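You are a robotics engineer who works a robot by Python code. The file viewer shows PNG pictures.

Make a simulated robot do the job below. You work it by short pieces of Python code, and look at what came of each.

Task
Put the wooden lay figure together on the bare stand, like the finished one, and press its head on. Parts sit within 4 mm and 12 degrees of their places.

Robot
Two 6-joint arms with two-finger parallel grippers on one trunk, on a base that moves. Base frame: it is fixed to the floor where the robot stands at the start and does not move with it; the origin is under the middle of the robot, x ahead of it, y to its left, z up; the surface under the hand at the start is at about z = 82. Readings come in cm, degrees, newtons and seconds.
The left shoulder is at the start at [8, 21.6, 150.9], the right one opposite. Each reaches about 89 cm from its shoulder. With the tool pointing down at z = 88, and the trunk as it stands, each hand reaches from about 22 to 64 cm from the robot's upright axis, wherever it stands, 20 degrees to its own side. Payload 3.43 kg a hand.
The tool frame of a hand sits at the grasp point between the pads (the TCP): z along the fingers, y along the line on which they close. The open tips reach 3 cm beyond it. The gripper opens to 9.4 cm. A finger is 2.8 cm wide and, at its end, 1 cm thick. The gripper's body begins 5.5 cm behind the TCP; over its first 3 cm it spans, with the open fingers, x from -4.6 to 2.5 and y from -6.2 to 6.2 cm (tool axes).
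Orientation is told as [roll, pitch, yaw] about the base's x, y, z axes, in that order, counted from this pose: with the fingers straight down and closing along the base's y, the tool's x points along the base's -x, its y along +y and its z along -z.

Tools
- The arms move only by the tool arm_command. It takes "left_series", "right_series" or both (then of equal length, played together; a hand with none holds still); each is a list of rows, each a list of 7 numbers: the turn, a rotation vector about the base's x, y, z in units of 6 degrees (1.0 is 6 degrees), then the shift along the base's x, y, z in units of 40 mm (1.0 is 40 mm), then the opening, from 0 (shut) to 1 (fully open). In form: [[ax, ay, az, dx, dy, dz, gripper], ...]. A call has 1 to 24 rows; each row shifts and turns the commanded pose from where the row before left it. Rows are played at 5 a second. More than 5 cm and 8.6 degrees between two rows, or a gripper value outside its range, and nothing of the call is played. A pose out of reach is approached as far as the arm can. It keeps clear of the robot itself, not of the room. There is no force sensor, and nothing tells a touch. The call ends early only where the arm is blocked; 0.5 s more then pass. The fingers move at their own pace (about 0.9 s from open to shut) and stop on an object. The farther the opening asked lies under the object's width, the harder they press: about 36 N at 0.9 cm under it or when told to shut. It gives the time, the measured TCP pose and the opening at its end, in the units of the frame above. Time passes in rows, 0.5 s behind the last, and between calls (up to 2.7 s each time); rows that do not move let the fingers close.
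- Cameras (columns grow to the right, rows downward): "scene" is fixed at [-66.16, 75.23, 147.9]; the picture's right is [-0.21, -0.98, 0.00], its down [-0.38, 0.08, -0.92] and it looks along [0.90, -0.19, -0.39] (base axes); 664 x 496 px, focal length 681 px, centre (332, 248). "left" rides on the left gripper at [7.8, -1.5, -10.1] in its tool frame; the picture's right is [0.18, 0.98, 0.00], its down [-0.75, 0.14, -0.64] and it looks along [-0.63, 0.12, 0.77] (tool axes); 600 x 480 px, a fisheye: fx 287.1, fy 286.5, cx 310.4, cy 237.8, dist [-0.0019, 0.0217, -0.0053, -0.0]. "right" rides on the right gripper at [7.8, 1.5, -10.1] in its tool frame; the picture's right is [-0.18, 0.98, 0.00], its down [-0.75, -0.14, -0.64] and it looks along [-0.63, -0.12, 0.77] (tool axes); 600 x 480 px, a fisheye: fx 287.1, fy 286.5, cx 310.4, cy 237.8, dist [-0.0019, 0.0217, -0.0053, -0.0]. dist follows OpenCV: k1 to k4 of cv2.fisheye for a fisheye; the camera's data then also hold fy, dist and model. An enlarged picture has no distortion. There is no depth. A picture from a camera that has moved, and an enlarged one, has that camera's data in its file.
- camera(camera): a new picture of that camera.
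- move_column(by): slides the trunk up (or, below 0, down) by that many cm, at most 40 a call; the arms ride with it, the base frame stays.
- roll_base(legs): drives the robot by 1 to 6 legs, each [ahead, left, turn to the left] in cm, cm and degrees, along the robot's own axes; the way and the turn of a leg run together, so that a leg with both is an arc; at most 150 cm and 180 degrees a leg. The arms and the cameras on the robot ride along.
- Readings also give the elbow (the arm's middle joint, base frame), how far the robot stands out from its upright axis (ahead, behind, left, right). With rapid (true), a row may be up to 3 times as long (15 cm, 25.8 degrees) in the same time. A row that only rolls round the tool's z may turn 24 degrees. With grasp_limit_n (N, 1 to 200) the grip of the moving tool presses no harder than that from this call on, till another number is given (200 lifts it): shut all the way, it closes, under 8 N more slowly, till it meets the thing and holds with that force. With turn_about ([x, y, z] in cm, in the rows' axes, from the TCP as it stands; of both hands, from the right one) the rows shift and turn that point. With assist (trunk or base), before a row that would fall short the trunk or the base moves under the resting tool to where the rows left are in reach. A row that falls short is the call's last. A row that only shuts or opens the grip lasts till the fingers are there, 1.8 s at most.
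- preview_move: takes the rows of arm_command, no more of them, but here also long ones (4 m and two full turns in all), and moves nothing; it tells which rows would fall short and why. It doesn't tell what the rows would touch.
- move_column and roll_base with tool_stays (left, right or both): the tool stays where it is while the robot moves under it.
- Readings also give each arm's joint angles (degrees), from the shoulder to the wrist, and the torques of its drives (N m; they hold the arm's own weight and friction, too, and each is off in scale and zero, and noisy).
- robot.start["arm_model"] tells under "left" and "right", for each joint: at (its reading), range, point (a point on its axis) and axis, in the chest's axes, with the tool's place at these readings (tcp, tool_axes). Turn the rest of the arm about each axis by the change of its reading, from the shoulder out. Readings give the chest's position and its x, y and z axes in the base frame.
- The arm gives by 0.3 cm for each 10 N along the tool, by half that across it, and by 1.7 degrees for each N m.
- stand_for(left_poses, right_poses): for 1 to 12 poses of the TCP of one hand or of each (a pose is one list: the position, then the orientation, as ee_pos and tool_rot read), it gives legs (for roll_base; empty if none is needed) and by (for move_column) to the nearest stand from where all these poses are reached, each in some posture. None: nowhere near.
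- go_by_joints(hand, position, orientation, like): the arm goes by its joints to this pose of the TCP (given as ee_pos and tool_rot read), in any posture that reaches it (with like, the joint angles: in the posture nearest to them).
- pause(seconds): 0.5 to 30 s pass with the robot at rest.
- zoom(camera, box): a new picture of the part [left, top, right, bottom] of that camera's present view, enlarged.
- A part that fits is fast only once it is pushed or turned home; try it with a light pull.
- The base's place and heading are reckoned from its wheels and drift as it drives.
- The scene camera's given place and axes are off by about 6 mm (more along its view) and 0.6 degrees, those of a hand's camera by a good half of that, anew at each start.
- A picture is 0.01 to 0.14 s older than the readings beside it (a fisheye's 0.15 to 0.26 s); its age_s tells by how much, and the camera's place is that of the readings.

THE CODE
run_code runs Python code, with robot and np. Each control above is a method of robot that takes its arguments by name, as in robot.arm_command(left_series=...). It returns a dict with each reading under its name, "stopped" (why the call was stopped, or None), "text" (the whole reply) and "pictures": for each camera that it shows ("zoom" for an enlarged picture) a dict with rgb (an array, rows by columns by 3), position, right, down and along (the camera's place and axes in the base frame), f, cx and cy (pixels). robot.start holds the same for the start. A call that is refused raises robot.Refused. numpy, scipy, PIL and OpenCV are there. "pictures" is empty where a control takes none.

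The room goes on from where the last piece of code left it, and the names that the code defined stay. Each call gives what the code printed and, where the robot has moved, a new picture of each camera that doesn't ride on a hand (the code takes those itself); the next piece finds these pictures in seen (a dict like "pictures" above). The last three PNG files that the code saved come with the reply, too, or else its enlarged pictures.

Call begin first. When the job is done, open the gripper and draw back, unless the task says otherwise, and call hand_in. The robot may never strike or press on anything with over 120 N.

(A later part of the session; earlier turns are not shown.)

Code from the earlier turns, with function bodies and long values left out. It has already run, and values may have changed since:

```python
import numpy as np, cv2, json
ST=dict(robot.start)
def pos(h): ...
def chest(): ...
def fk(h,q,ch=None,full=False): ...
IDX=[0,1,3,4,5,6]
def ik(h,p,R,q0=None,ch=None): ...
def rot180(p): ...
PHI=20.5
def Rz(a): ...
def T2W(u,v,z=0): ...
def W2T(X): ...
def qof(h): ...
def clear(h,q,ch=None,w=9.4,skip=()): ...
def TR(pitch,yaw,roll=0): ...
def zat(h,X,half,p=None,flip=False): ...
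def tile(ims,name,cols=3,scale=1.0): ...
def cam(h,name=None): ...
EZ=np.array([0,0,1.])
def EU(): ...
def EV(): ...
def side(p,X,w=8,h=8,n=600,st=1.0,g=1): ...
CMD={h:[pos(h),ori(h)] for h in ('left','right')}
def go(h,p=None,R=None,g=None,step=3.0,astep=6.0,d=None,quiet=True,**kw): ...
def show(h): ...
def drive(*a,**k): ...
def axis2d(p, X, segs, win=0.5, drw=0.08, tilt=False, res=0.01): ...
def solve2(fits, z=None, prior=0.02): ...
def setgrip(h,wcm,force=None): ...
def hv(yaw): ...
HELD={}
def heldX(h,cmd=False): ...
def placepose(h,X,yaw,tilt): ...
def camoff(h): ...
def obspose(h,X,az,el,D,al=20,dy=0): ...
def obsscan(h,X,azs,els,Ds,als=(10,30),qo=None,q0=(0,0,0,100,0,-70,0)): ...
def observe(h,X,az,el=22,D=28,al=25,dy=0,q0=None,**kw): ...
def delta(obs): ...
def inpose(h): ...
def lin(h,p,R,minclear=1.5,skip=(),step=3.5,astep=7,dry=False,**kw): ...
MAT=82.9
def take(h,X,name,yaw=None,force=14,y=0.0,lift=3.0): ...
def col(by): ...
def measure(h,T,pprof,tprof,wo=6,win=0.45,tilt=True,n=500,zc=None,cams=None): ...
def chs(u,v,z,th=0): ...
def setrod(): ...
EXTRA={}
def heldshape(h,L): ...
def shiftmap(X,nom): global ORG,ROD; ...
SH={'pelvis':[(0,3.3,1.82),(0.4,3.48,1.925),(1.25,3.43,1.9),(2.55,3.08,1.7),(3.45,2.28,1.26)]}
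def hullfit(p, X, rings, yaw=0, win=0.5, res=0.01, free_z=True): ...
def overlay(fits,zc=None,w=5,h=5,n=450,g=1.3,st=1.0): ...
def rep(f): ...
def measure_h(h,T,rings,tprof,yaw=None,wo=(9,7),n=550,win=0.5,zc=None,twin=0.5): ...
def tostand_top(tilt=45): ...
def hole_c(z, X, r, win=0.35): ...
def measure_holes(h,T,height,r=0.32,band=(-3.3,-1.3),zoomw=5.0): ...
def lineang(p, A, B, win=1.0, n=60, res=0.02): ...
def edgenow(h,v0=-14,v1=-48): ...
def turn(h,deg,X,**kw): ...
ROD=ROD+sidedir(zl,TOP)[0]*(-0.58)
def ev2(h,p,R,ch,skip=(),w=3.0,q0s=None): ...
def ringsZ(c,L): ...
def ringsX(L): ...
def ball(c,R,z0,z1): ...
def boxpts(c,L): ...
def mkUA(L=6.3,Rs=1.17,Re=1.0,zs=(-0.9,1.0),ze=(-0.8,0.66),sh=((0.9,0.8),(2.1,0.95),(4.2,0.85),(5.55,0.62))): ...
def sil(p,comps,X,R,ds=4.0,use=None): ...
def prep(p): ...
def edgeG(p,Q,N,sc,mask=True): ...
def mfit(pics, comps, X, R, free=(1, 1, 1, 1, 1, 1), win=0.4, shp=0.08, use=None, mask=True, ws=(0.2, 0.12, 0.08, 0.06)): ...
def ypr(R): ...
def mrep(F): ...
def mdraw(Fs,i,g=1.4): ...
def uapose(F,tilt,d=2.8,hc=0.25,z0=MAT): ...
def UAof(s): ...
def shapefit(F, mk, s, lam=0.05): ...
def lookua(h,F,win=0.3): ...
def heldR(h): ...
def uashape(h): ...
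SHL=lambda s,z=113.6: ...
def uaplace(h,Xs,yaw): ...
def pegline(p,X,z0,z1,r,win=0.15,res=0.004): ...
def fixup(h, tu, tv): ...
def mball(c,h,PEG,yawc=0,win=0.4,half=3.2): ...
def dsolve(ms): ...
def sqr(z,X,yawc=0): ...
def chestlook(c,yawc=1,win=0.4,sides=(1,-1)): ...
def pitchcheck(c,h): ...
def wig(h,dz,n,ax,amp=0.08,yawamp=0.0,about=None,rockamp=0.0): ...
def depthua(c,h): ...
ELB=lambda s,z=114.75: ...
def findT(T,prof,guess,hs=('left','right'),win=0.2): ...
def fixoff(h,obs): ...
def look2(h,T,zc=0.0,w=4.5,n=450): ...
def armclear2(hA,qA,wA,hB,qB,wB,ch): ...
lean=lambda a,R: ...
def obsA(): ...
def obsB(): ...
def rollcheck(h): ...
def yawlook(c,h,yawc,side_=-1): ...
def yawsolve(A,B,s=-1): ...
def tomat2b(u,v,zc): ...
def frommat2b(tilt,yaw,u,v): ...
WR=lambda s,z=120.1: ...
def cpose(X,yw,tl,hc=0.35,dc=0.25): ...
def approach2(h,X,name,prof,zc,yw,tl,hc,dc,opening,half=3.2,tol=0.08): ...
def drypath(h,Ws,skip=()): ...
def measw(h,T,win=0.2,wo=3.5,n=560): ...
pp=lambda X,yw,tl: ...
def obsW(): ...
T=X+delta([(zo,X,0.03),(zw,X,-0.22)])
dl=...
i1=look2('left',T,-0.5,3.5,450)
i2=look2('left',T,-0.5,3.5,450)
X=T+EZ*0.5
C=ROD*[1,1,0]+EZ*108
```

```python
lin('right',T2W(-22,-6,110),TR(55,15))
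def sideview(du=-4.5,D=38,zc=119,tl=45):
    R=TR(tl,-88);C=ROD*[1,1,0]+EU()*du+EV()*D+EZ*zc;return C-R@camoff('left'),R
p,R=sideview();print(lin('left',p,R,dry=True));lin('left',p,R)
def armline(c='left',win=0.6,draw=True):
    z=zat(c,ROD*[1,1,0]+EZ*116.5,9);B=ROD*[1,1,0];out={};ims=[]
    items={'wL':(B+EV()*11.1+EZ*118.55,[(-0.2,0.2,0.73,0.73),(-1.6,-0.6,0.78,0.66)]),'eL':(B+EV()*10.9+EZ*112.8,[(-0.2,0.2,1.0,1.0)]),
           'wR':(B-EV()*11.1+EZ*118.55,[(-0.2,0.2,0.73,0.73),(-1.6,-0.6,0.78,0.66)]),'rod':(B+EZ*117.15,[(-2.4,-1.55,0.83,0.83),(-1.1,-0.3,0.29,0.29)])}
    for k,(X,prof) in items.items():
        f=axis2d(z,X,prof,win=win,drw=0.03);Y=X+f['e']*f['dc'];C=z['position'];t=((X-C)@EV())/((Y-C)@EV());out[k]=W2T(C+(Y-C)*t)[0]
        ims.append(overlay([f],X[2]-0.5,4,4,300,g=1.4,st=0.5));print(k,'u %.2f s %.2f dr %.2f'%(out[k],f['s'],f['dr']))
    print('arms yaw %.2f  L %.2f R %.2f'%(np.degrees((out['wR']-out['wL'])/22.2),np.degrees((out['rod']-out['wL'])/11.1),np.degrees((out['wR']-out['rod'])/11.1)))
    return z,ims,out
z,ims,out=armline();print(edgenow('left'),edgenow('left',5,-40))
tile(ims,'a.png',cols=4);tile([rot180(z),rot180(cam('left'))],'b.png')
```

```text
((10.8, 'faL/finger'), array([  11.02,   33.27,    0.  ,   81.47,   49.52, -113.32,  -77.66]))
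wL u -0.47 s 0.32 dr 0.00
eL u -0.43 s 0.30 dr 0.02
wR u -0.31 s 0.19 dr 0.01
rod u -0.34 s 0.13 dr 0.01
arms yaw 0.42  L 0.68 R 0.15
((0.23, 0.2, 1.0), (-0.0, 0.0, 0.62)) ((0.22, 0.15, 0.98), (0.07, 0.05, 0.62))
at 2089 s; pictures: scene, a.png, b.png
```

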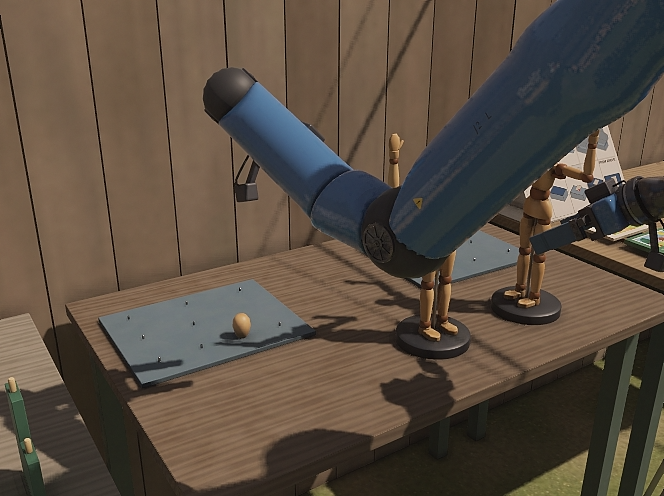

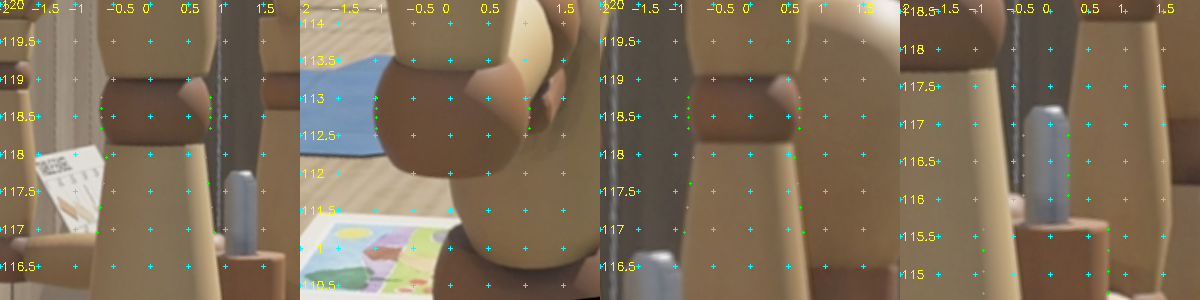

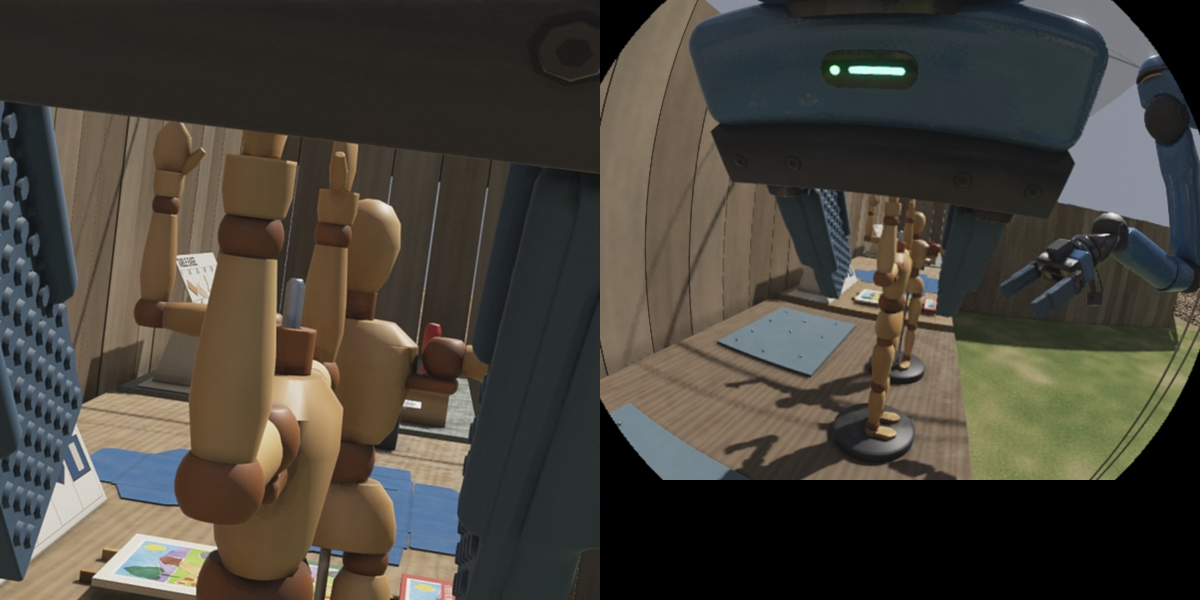

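```python
lin('right',*inpose('right'))
lin('left',T2W(-8,30,112),TR(40,-20))
drive(-50,14);col(140-chest()[0][2])
Xd=T2W(18.4,31.4,MAT);zs=[]
for yw,tl in ((-70,48),(-15,50)):
    R=TR(tl,yw);p=Xd+EZ*4.0-R[:,2]*7;print(lin('left',p,R,dry=True));lin('left',p,R);zs.append(zat('left',Xd+EZ*2.3,4.2))
P_HEAD=[(2.4,3.1,1.68,1.68)]
fs=[axis2d(z,Xd,P_HEAD,win=1.4,drw=0.08) for z in zs];Xd=solve2(fs);print(W2T(Xd),[(round(f['dc'],2),round(f['dr'],2),round(f['s'],2)) for f in fs])
tile([side(z,Xd+EZ*2.3,6,6,660,g=1.4,st=0.5) for z in zs],'a.png')
```

```text
drive [[13.8, 5.7, 0.0]] (13.4, 'uaL/finger')
base at [-49.74  14.18 150.26] 20.40850909784201
chest z 140.2
((3.4, 'head/finger'), array([ 15.72,  36.21,   0.  ,  46.2 ,  48.49, -81.68, -92.76]))
((3.0, 'head/finger'), array([  1.9 ,   7.13,   0.  ,  89.39,  17.06, -49.  , -22.37]))
[18.51 30.66 82.9 ] [(0.19, -0.06, 0.26), (0.7, -0.01, 0.31)]
at 2105 s; pictures: scene, a.png
```

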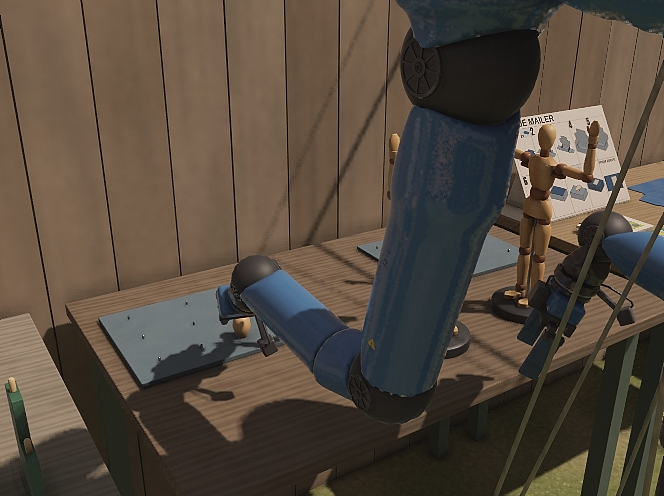

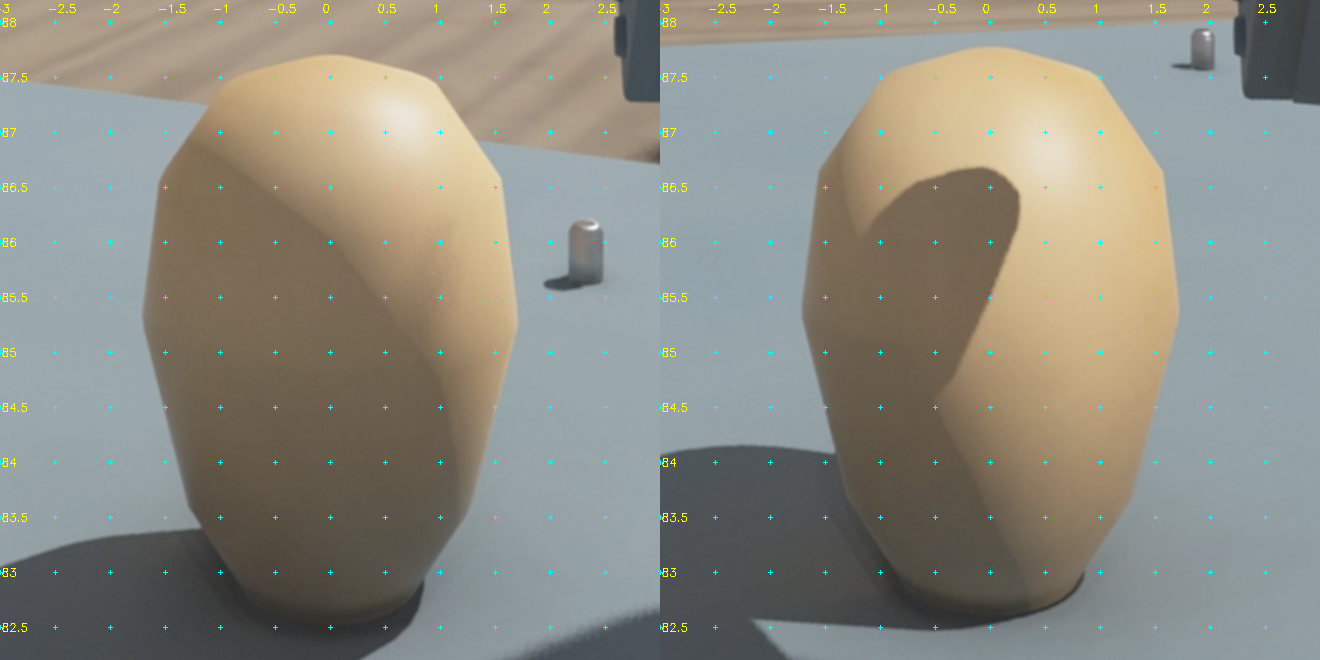

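```python
shiftmap(Xd,(18.4,31.4))
SH['head']=[(0,.8,.8),(0.85,1.3,1.3),(2.43,1.70,1.70),(3.65,1.56,1.56),(4.45,1.0,1.0),(4.7,0.3,0.3)]
P_HEAD=[(1.1,2.3,1.365,1.67),(2.6,3.5,1.68,1.58)]
Xd,f=approach2('left',Xd,'head',P_HEAD,2.3,-15,45,0.65,0.1,5.6,half=3.8)
tile([overlay([f],MAT+2.3,7,7,600,g=1.6,st=0.5)],'a.png');show('left')
```

```text
map shifted [ 0.11 -0.74  0.  ]
y -0.055 s 0.3 dr 0.01
z error -0.15
left T [17.29 31.86 86.51] rpy [-0.1, -44.9, -15.1] w 5.63 j [-0.7, 16.4, 0.0, 70.6, 14.7, -44.0, -20.9]
at 2109 s; pictures: scene, a.png
```

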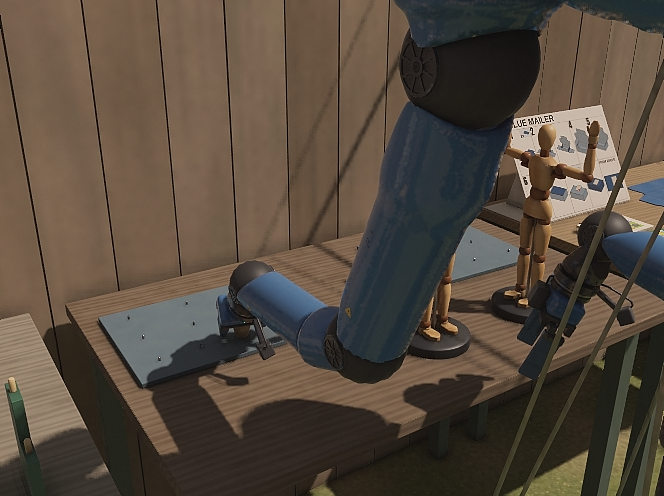

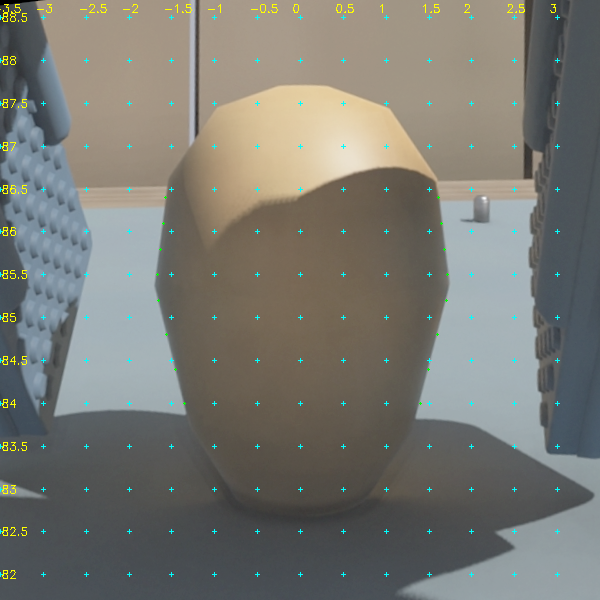

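```python
take('left',Xd,'head',force=25,lift=6)
heldshape('left',[(1.2,1.3),(2.9,1.75)])
X=heldX('left');f=hullfit(zat('left',X+EZ*2.3,3.8),X,SH['head']);print(rep(f))
tile([overlay([f],X[2]+2.3,7,7,600,g=1.6,st=0.5)],'a.png')
lin('left',T2W(8,32,101),TR(45,-15),minclear=1.0)
col(150.6-chest()[0][2]);drive(-60,4)
TOP=ROD*[1,1,0]+EZ*117.15
for st in ((-56,0,150.4),(-60,4,150.4),(-60,-4,150.4)):
    ch=chs(*st)
    for yw in (-10,-20):
        q,e=ik('left',*placepose('left',TOP-EZ*1.35,yw,45),(0,10,0,120,0,-90,0),ch);print(st,yw,np.round(q),clear('left',q,ch,w=3.4,skip=('rod','neckA','chestB')))
    for az,D in ((42,27),(48,26),(42,30)):
        po,Ro=obspose('right',TOP,az,-10,D,28);qo,eo=ik('right',po,Ro,(5,-12,0,116,55,-57,-55),ch);print('   ',az,D,np.round(qo),round(eo,2),clear('right',qo,ch),armclear2('left',q,3.4,'right',qo,9.4,ch))
```

```text
width 3.17
width 3.17 off [1.73 0.08 3.62]
dc -0.23 c0 -0.20 dz 0.22 tilt -0.7 dr 0.00 good 0.65
chest z 150.45
drive [[-9.8, -10.8, 0.0]] (3.7, 'uaL/finger')
base at [-60.22   4.02 150.51] 20.493679023931932
(-56, 0, 150.4) -10 [-30.  12.   0. 120. -14. -89.  15.] (1.9, 'brk/held')
(-56, 0, 150.4) -20 [-26.  11.   0. 121.  -4. -87.   5.] (1.9, 'brk/held')
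    42 27 [  5. -18.   0. 129.  53. -61. -51.] 0.0 (-0.5, 'figh1/body') (5.8, 'body/finger')
    48 26 [  8. -12.   0. 125.  58. -69. -55.] 0.0 (-1.1, 'figh1/wrist') (5.4, 'body/finger')
    42 30 [ 11. -21.   0. 131.  58. -65. -57.] 0.0 (-0.5, 'figh1/body') (8.1, 'body/finger')
(-60, 4, 150.4) -10 [-32.  19.   0. 109. -16. -86.  17.] (1.9, 'brk/held')
(-60, 4, 150.4) -20 [-29.  18.   0. 111.  -6. -84.   7.] (1.9, 'brk/held')
    42 27 [ 13. -10.   0. 123.  57. -67. -55.] 0.0 (-0.5, 'figh1/body') (5.8, 'body/finger')
    48 26 [ 15.  -4.   0. 118.  61. -74. -58.] 0.0 (-1.1, 'figh1/wrist') (5.4, 'body/finger')
    42 30 [ 18. -13.   0. 125.  61. -71. -58.] 0.0 (-0.5, 'figh1/body') (8.1, 'body/finger')
(-60, -4, 150.4) -10 [-22.  14.   0. 117.  -9. -86.   9.] (1.9, 'brk/held')
(-60, -4, 150.4) -20 [-18.  14.   0. 117.   1. -86.  -1.] (1.9, 'brk/held')
    42 27 [ -4. -11.   0. 124.  46. -55. -44.] 0.0 (-0.5, 'figh1/body') (5.8, 'body/finger')
    48 26 [ -0.  -6.   0. 119.  53. -62. -50.] 0.0 (-1.1, 'figh1/wrist') (5.4, 'body/finger')
    42 30 [  0. -15.   0. 126.  50. -57. -48.] 0.0 (-0.5, 'figh1/body') (8.1, 'body/finger')
at 2123 s; pictures: scene, a.png
```

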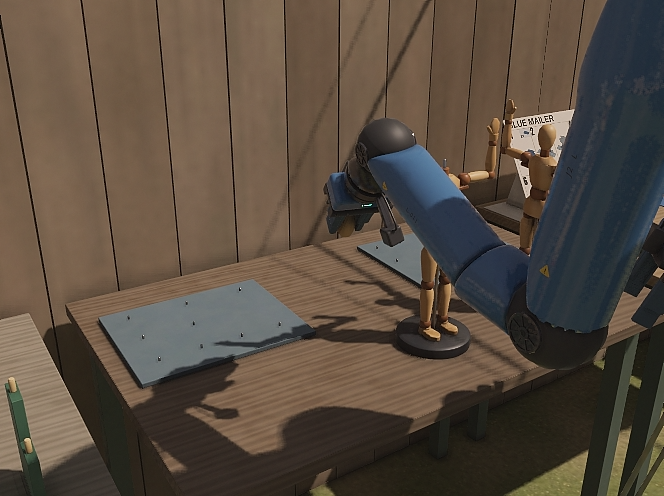

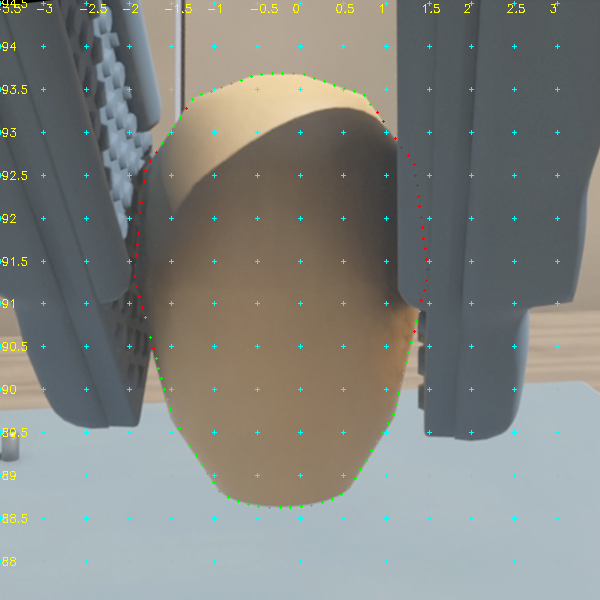

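```python
ch=chest()
for yw in (-20,-25,-30,-35):
    q,e=ik('left',*placepose('left',TOP-EZ*1.35,yw,45),(0,10,0,120,0,-90,0),ch);print(yw,np.round(q),clear('left',q,ch,w=5.4,skip=('rod','neckA','chestB','brk','uaL','uaR')))
q,e=ik('left',*placepose('left',TOP-EZ*1.35,-25,45),(0,10,0,120,0,-90,0),ch)
for az,D in ((30,27),(30,30),(34,28),(36,32),(34,34)):
    po,Ro=obspose('right',TOP,az,-10,D,28);qo,eo=ik('right',po,Ro,(5,-12,0,116,55,-57,-55),ch);print('   ',az,D,np.round(qo),round(eo,2),clear('right',qo,ch),armclear2('left',q,3.4,'right',qo,9.4,ch))
```

```text
-20 [-29.  18.   0. 110.  -6. -84.   7.] (3.5, 'chestA/held')
-25 [-27.  18.   0. 110.  -1. -84.   1.] (3.2, 'thL/body')
-30 [-25.  18.   0. 110.   4. -84.  -4.] (2.4, 'thL/body')
-35 [-23.  18.   0. 110.   8. -84.  -9.] (1.7, 'thL/body')
    30 27 [  2. -18.   0. 130.  41. -51. -40.] 0.0 (4.4, 'figh1/body') (5.7, 'body/finger')
    30 30 [  7. -23.   0. 132.  46. -52. -46.] 0.0 (4.4, 'figh1/body') (7.8, 'cam/finger')
    34 28 [  8. -17.   0. 129.  49. -57. -48.] 0.0 (2.8, 'figh1/body') (6.4, 'body/finger')
    36 32 [ 18. -20.   0. 130.  58. -64. -57.] 0.0 (2.2, 'figh1/body') (9.8, 'body/finger')
    34 34 [ 20. -24.   0. 132.  59. -64. -59.] 0.0 (3.2, 'figh1/finger') (11.4, 'cam/finger')
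at 2123 s; pictures: none, as the robot has not moved
```

```python
lin('left',T2W(-16,16,110),TR(45,-20))
lin('right',T2W(-24,-8,108),TR(55,22))
observe('right',TOP,22,-10,29,28,q0=(-8,-20,0,130,20,-45,-20))
lin('left',T2W(-14,8,119),TR(45,-20))
p,R=placepose('left',TOP+EZ*2.2-hv(-25)*4.0,-25,45);print(lin('left',p,R,dry=True));lin('left',p,R)
zo=zat('right',TOP,5);zw=zat('left',TOP,5)
tile([side(zo,TOP,8,8,600,g=1.4),side(zw,TOP,8,8,600,g=1.4)],'a.png')
```

```text
((3.5, 'rod/held'), array([-27.3 ,  16.21,   0.  , 121.33,  -1.62, -92.54,   1.56]))
at 2133 s; pictures: scene, a.png
```

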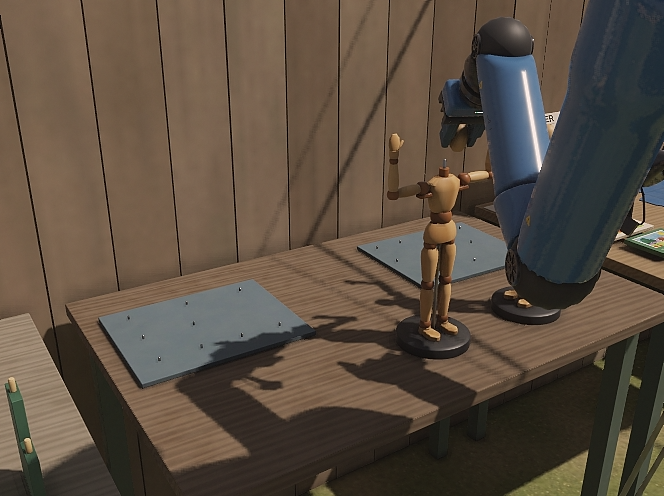

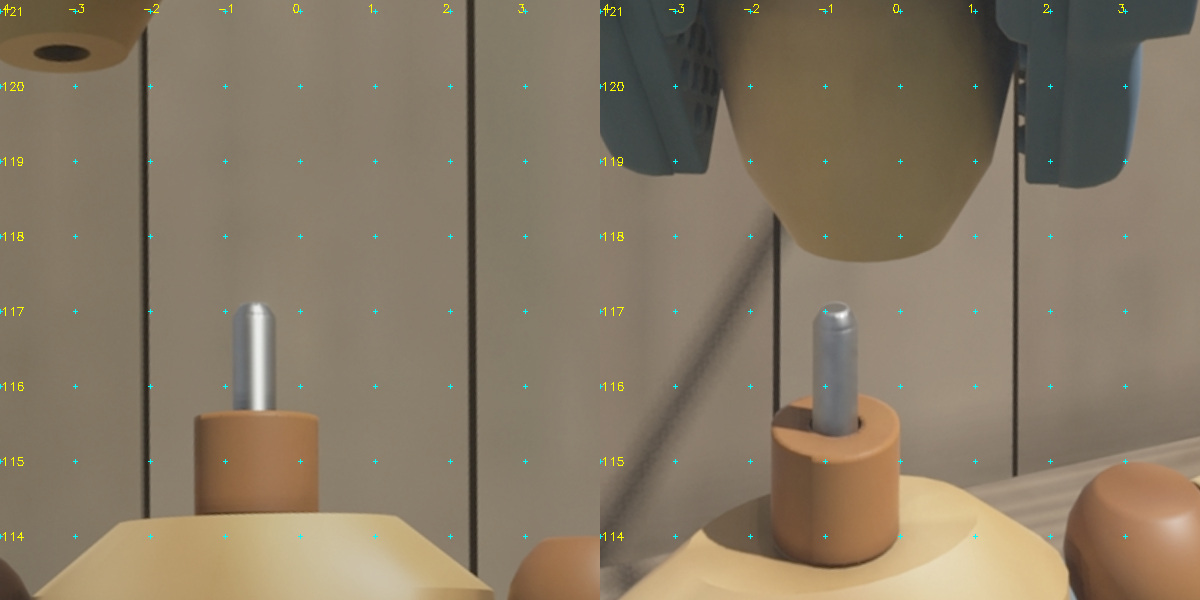

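```python
TOP=TOP+delta([(zo,TOP,-0.61),(zw,TOP,-0.87)]);TOP[2]=117.08;shiftmap(TOP,(-0.4,0.1))
observe('right',TOP+EZ*0.8,31,-8,28,28,q0=qof('right'))
p,R=placepose('left',TOP+EZ*1.1,-25,45);lin('left',p,R,skip=('rod',),step=1.2,blend=0)
P_RT2=[(-1.1,-0.3,0.29,0.29)]
dl,Xt,fp=measure_h('left',TOP,SH['head'],P_RT2,wo=(8,8),win=0.5,twin=0.35,zc=119.3)
```

```text
map shifted [0.35 0.8  0.  ]
right part -0.19 dc -0.09 c0 -0.11 dz 0.23 tilt 0.4 dr 0.01 good 0.39 | peg -0.16 (s 0.15)
left part -0.05 dc -0.03 c0 0.00 dz 0.17 tilt -0.8 dr -0.01 good 0.61 | peg 0.07 (s 0.15)
delta uv [0.09 0.09] read-cmd [-0.03  0.07 -0.09] bottom z (observer) 118.32
at 2137 s; pictures: scene, a.png
```

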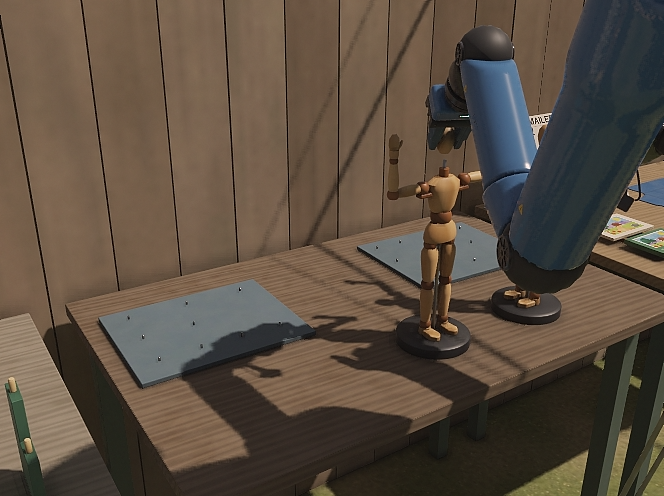

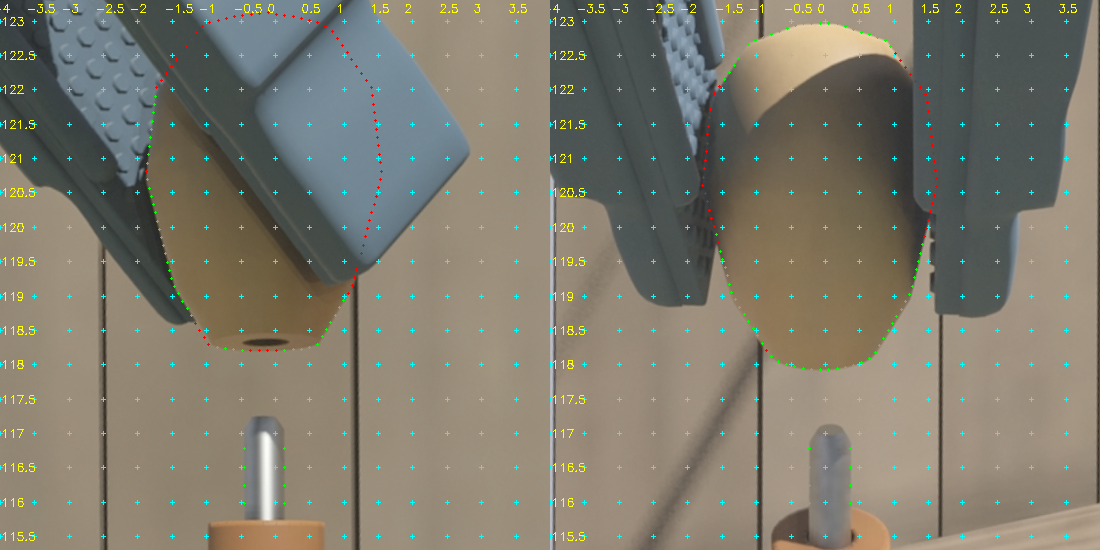

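```python
HELD['left']['off']=HELD['left']['off']+CMD['left'][1].T@EZ*0.12
PHB=[(0.08,0.75,0.85,1.24)];TOP[2]=117.15
dl=delta([(fp[0]['p'],TOP,0.02),(fp[1]['p'],TOP,-0.12)])
go('left',d=-dl*0.8-EZ*0.5,step=0.2,blend=0)
dl,Xt,fp=measure('left',TOP,PHB,P_RT2,wo=4,win=0.25,tilt=False)
go('left',d=-dl*0.7-EZ*0.3,step=0.15,blend=0)
dl,Xt,fp=measure('left',TOP,PHB,P_RT2,wo=4,win=0.25,tilt=False)
```

```text
right part -0.25 (s 0.13 dr -0.04 tilt 0.0) peg -0.16 (s 0.19)
left part -0.01 (s 0.17 dr 0.02 tilt 0.0) peg 0.06 (s 0.18)
delta uv [-0.04  0.08] read-cmd [ 0.01  0.21 -0.12] gap 0.53
right part -0.19 (s 0.16 dr -0.03 tilt 0.0) peg -0.15 (s 0.19)
left part 0.08 (s 0.07 dr 0.01 tilt 0.0) peg 0.06 (s 0.18)
delta uv [-0.07  0.01] read-cmd [ 0.14  0.11 -0.12] gap 0.23
at 2139 s; pictures: scene, a.png
```

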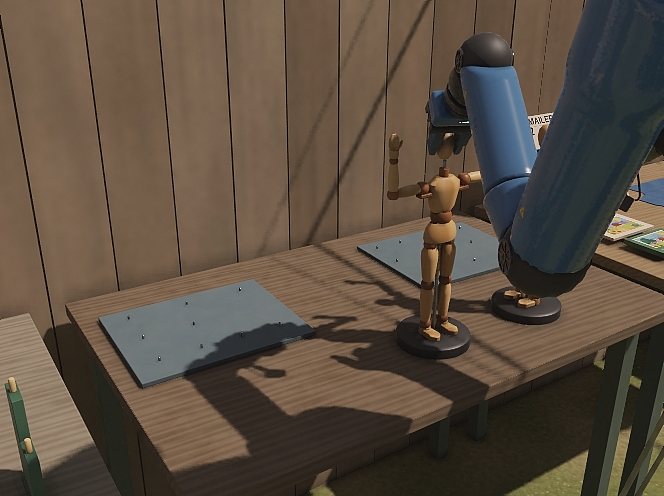

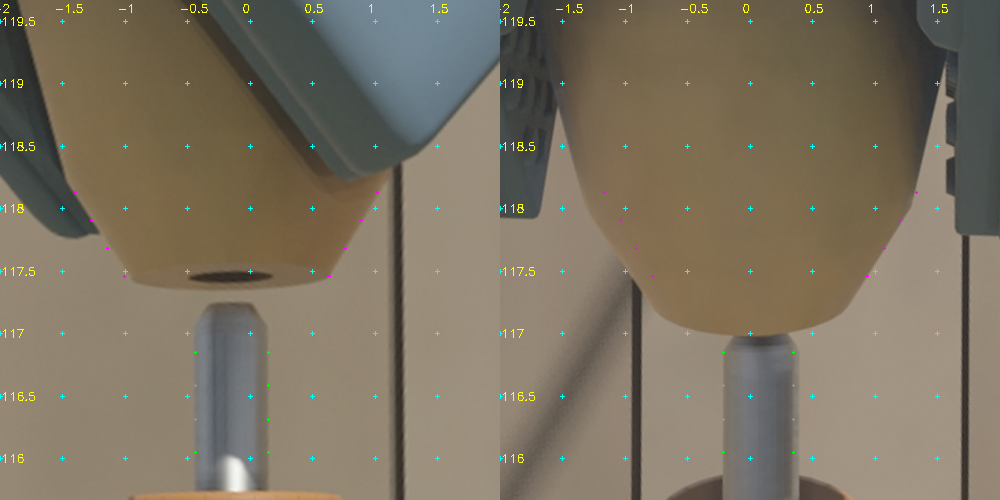

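```python
dl=delta([(fp[0]['p'],TOP,-0.01),(fp[1]['p'],TOP,-0.06)])
tq0=np.array(ST['left_joint torques'])
go('left',d=-dl*0.7-EZ*0.8,step=0.15,blend=0);i1=look2('left',TOP,-0.9,4,450);print(np.array(ST['left_joint torques'])-tq0)
go('left',d=-EZ*0.5,step=0.12,blend=0);i2=look2('left',TOP,-0.9,4,450);print(np.array(ST['left_joint torques'])-tq0)
tile(i1+i2,'a.png',cols=2)
```

```text
held [ -0.53   0.01 116.78] read-cmd [0.   0.06 0.08]
[-1.18 -0.39 -0.15  0.15  0.4  -0.11  0.05]
held [ -0.53   0.08 116.3 ] read-cmd [0.   0.12 0.1 ]
[-0.96 -0.23  0.05  0.    0.33  0.15  0.04]
at 2143 s; pictures: scene, a.png
```

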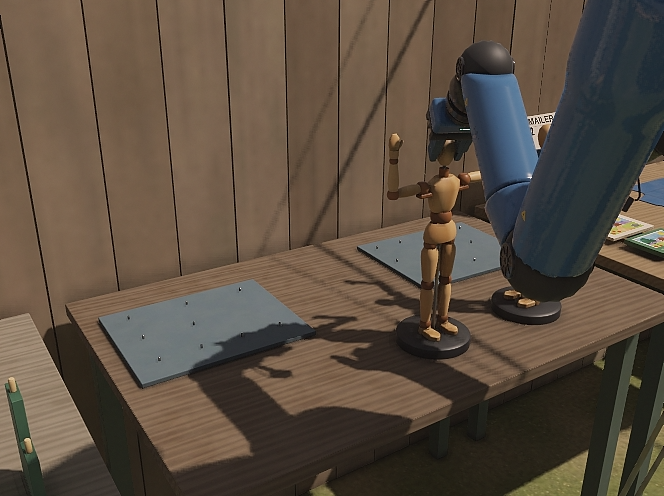

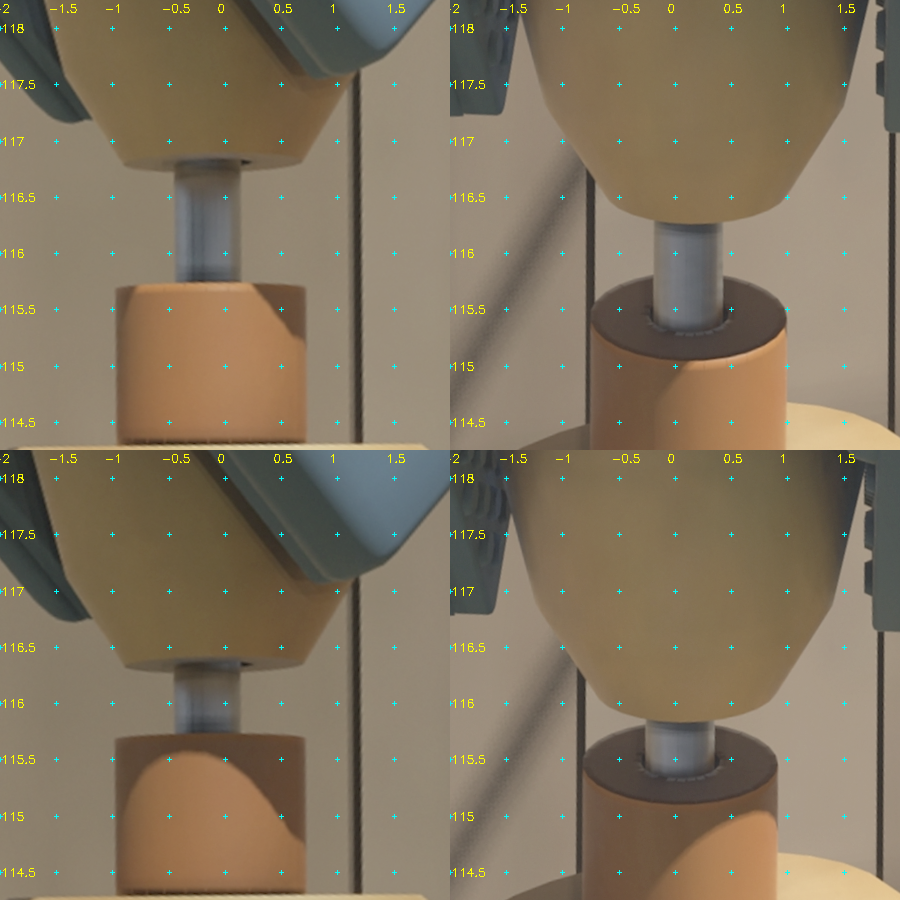

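```python
print(setgrip('left',0,force=40))
def force(h,t0):
    q=qof(h);p0,_=fk(h,q);J=[]
    for i in IDX:
        d=q.copy();d[i]+=0.05;J.append((fk(h,d)[0]-p0)/np.radians(0.05)/100)
    J=np.array(J);dt=(np.array(ST[h+'_joint torques'])-t0)[IDX]
    F=np.linalg.lstsq(J,dt,rcond=None)[0];return Rz(-PHI)@F,dt
tq0=np.array(ST['left_joint torques']);ims=[]
def headpic(): X=TOP-EZ*1.2;return side(zat('right',X,2.0),X,3,3,450,g=1.6,st=0.5)
for k in range(3):
    go('left',d=-EZ*0.25,step=0.08,blend=0);print(k,W2T(heldX('left')),Rz(-PHI)@(pos('left')-CMD['left'][0]),*force('left',tq0));ims.append(headpic())
tile(ims,'a.png')
```

```text
3.11
0 [ -0.54   0.04 115.88] [-0.01  0.08 -0.07] [ 0.06 -1.84 -0.49] [-0.89 -0.05 -0.2   0.41  0.15  0.02]
1 [ -0.57  -0.04 115.73] [-0.04  0.01  0.03] [-1.41 -1.69  1.04] [-1.14  0.37  0.48  0.59  0.2   0.26]
2 [ -0.57  -0.04 115.73] [-0.04  0.01  0.28] [-3.08 -1.06 -3.85] [-1.16 -3.   -1.48  0.84 -0.62  0.19]
at 2150 s; pictures: scene, a.png
```

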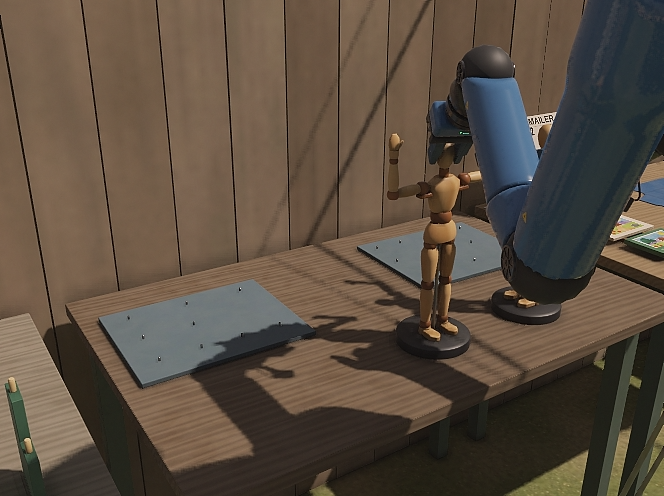

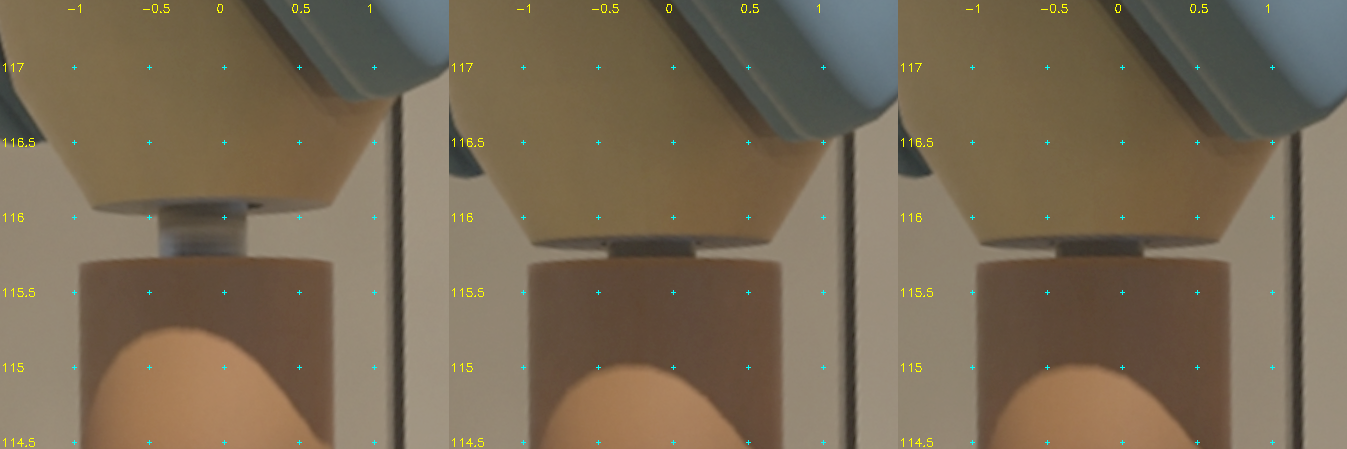

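```python
ims=[]
for k in range(3):
    go('left',d=-EZ*0.2+hv(-5)*0.08,step=0.08,blend=0);F_,dt=force('left',tq0);print(k,W2T(heldX('left')),Rz(-PHI)@(pos('left')-CMD['left'][0]),F_,dt);ims.append(headpic())
    if np.hypot(F_[0],F_[1])>9 or F_[2]<-30: break
tile(ims,'a.png')
```

```text
0 [ -0.58  -0.03 115.72] [-0.13  0.02  0.47] [-1.66 -2.26 -9.26] [-1.44 -5.45 -3.82  0.9  -1.25  0.19]
1 [ -0.58  -0.03 115.72] [-0.21  0.03  0.67] [ -1.8   -1.14 -12.21] [-0.96 -7.38 -5.01  0.56 -1.61  0.23]
2 [ -0.58  -0.03 115.71] [-0.29  0.03  0.86] [  2.42  -2.51 -14.83] [-0.69 -7.46 -6.27  0.3  -1.53  0.19]
at 2154 s; pictures: scene, a.png
```

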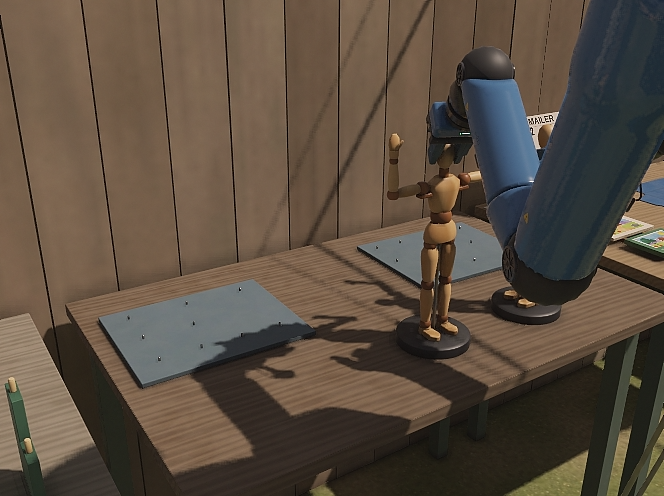

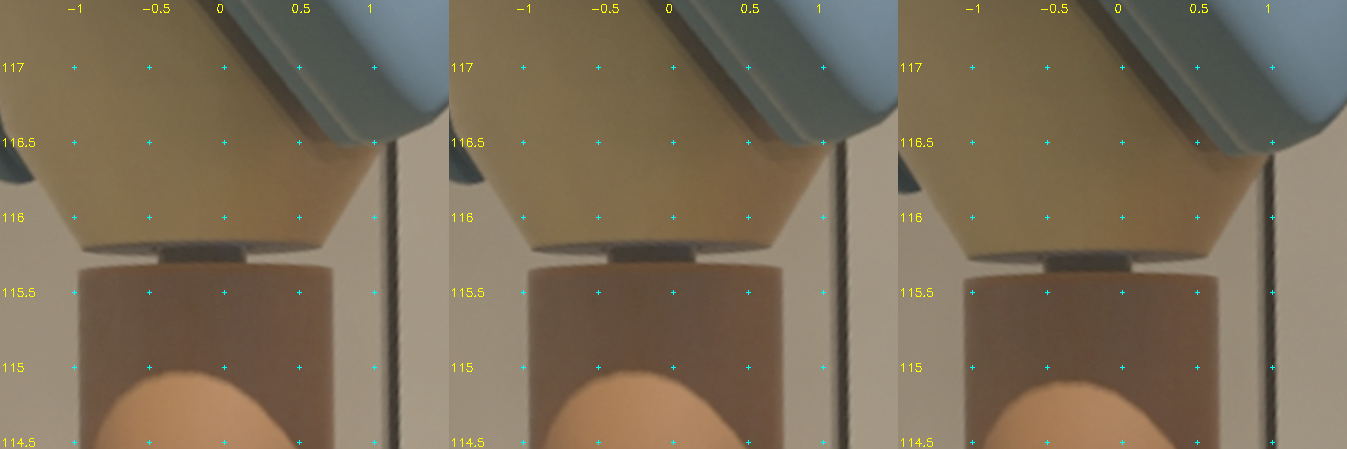

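```python
ims=[]
go('left',d=EZ*0.8-hv(-5)*0.25,step=0.12,blend=0);F_,dt=force('left',tq0);print(W2T(heldX('left')),Rz(-PHI)@(pos('left')-CMD['left'][0]),F_,dt);ims.append(headpic())
for k in range(2):
    go('left',d=EZ*0.2,step=0.08,blend=0);F_,dt=force('left',tq0);print(k,W2T(heldX('left')),Rz(-PHI)@(pos('left')-CMD['left'][0]),F_,dt);ims.append(headpic())
tile(ims,'a.png')
```

```text
[ -0.57  -0.04 115.72] [-0.03  0.01  0.07] [ 0.75 -1.67 -3.16] [-0.63 -1.3  -1.38  0.34 -0.36  0.16]
0 [ -0.57  -0.05 115.73] [-0.02 -0.01 -0.12] [ 2.21 -1.51  2.1 ] [-0.15  2.11  0.75  0.3   0.44  0.21]
1 [ -0.56  -0.07 115.73] [-0.01 -0.03 -0.32] [ 1.5  -2.43  5.78] [-0.81  4.09  2.3   0.46  0.99  0.18]
at 2158 s; pictures: scene, a.png
```

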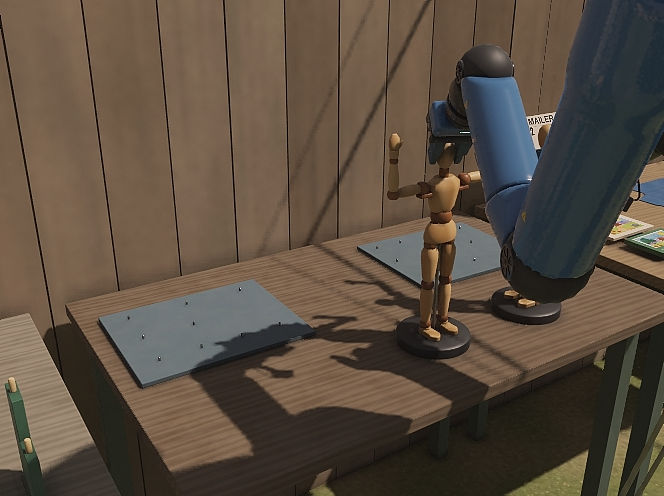

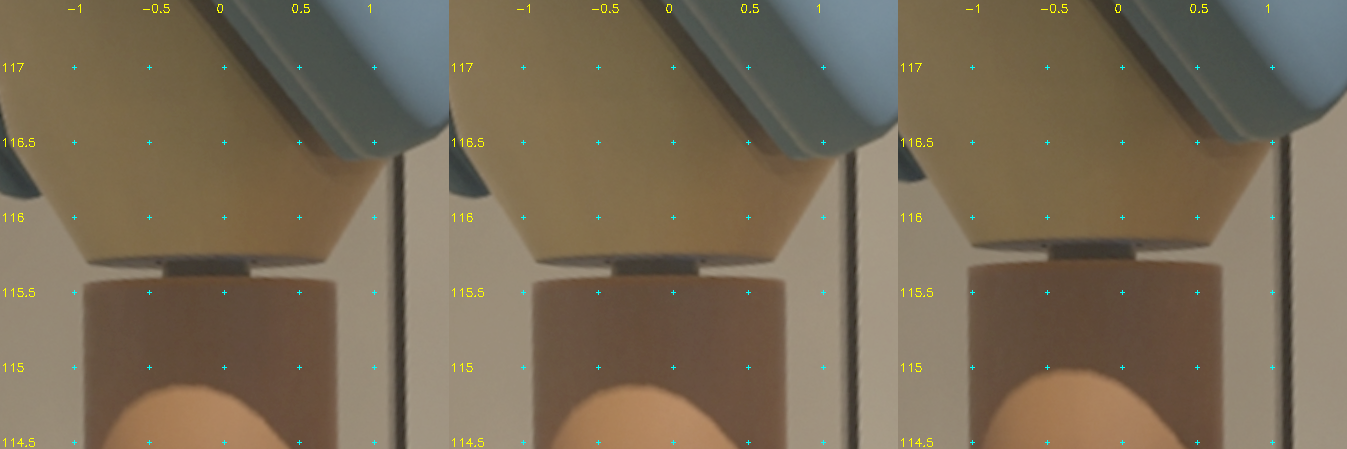

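```python
ims=[]
go('left',d=-EZ*0.35,step=0.12,blend=0)
go('left',d=-EZ*0.8+hv(-5)*0.2+EV()*0.03,step=0.15,blend=0)
for k in range(3):
    go('left',d=-EZ*0.25+hv(-5)*0.05,step=0.08,blend=0);F_,dt=force('left',tq0);print(k,W2T(heldX('left')),Rz(-PHI)@(pos('left')-CMD['left'][0]),F_,dt);ims.append(headpic())
    if np.hypot(F_[0],F_[1])>8 or F_[2]<-26: break
e=pos('left')-CMD['left'][0];go('left',d=e,step=0.15,blend=0);F_,dt=force('left',tq0);print(W2T(heldX('left')),Rz(-PHI)@(pos('left')-CMD['left'][0]),F_);ims.append(headpic())
tile(ims,'a.png',cols=4)
```

```text
0 [ -0.6   -0.05 115.69] [-0.3  -0.01  1.04] [ -1.19  -2.07 -18.82] [ -1.33 -10.82  -7.86   0.59  -2.52   0.08]
1 [ -0.6   -0.06 115.69] [-0.36 -0.02  1.29] [  0.28  -2.67 -20.06] [ -1.22 -11.05  -8.43   0.73  -2.48   0.12]
2 [ -0.6   -0.05 115.68] [-0.4  -0.    1.53] [  0.75  -1.96 -25.13] [ -0.84 -13.87 -10.62   0.31  -3.29   0.15]
[ -0.58  -0.06 115.7 ] [ 0.02 -0.02  0.02] [-1.37 -1.93 -1.73]
at 2169 s; pictures: scene, a.png
```

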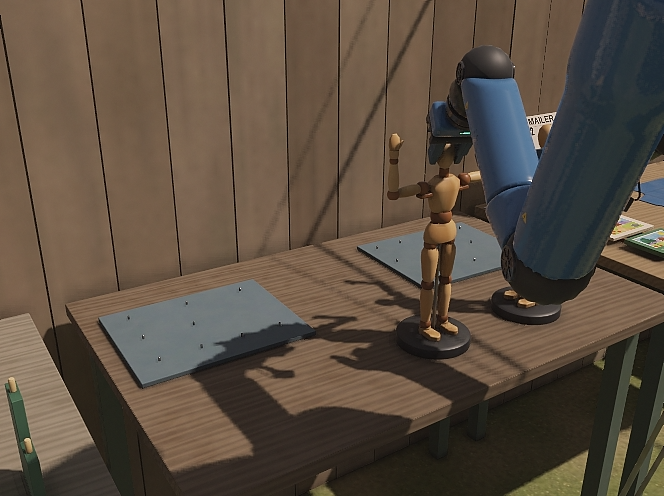

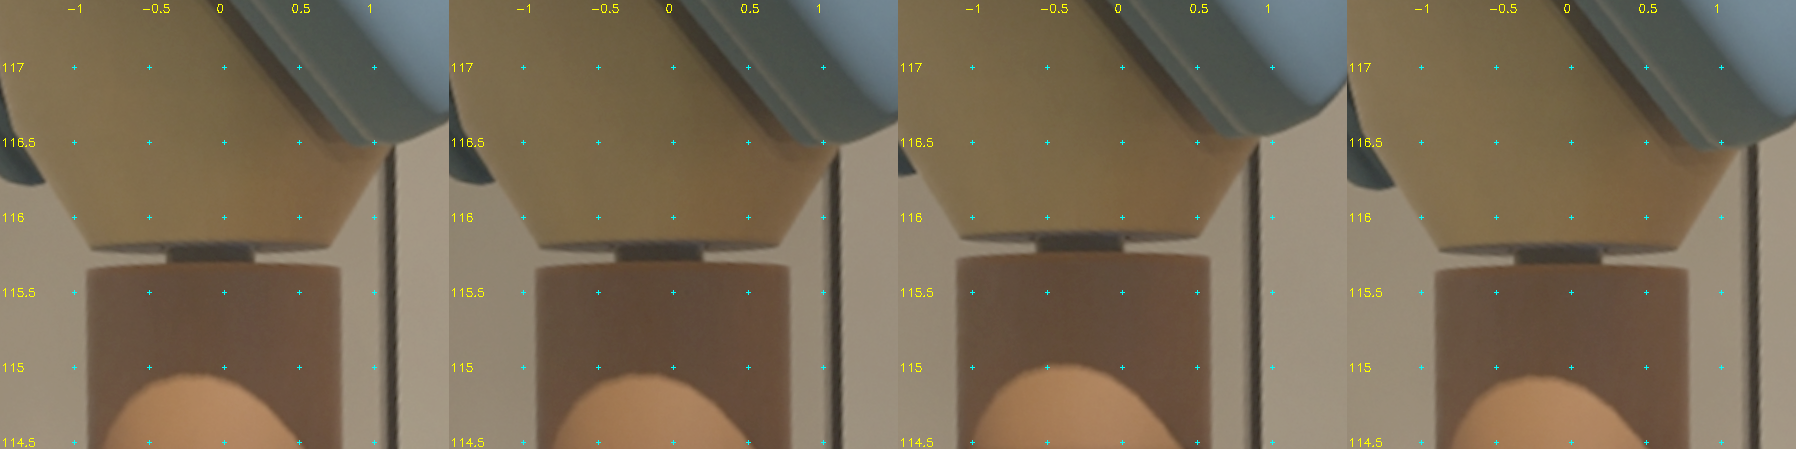

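```python
go('left',d=EZ*0.33,step=0.08,blend=0);F_,dt=force('left',tq0);print(W2T(heldX('left')),Rz(-PHI)@(pos('left')-CMD['left'][0]),F_);i1=headpic()
e=pos('left')-CMD['left'][0];go('left',d=e,step=0.15,blend=0)
setgrip('left',3.9,force=15);setgrip('left',5.6);HELD['left']=None
go('left',d=-hv(-25)*1.0+EZ*0.5,step=0.5);go('left',d=-hv(-15)*5.5+EZ*1.0,step=1.2)
EXTRA['headA']=((0,0,117.3),(0,0,118.9),1.75);setrod()
X=TOP+EZ*0.3
tile([i1,side(zat('right',X,4),X,7,7,450,g=1.5,st=0.5),side(zat('left',X,4),X,7,7,450,g=1.5,st=0.5)],'a.png')
```

```text
[ -0.54   0.1  116.14] [0.06 0.15 0.13] [-0.44 -0.34 -1.44]
at 2178 s; pictures: scene, a.png
```

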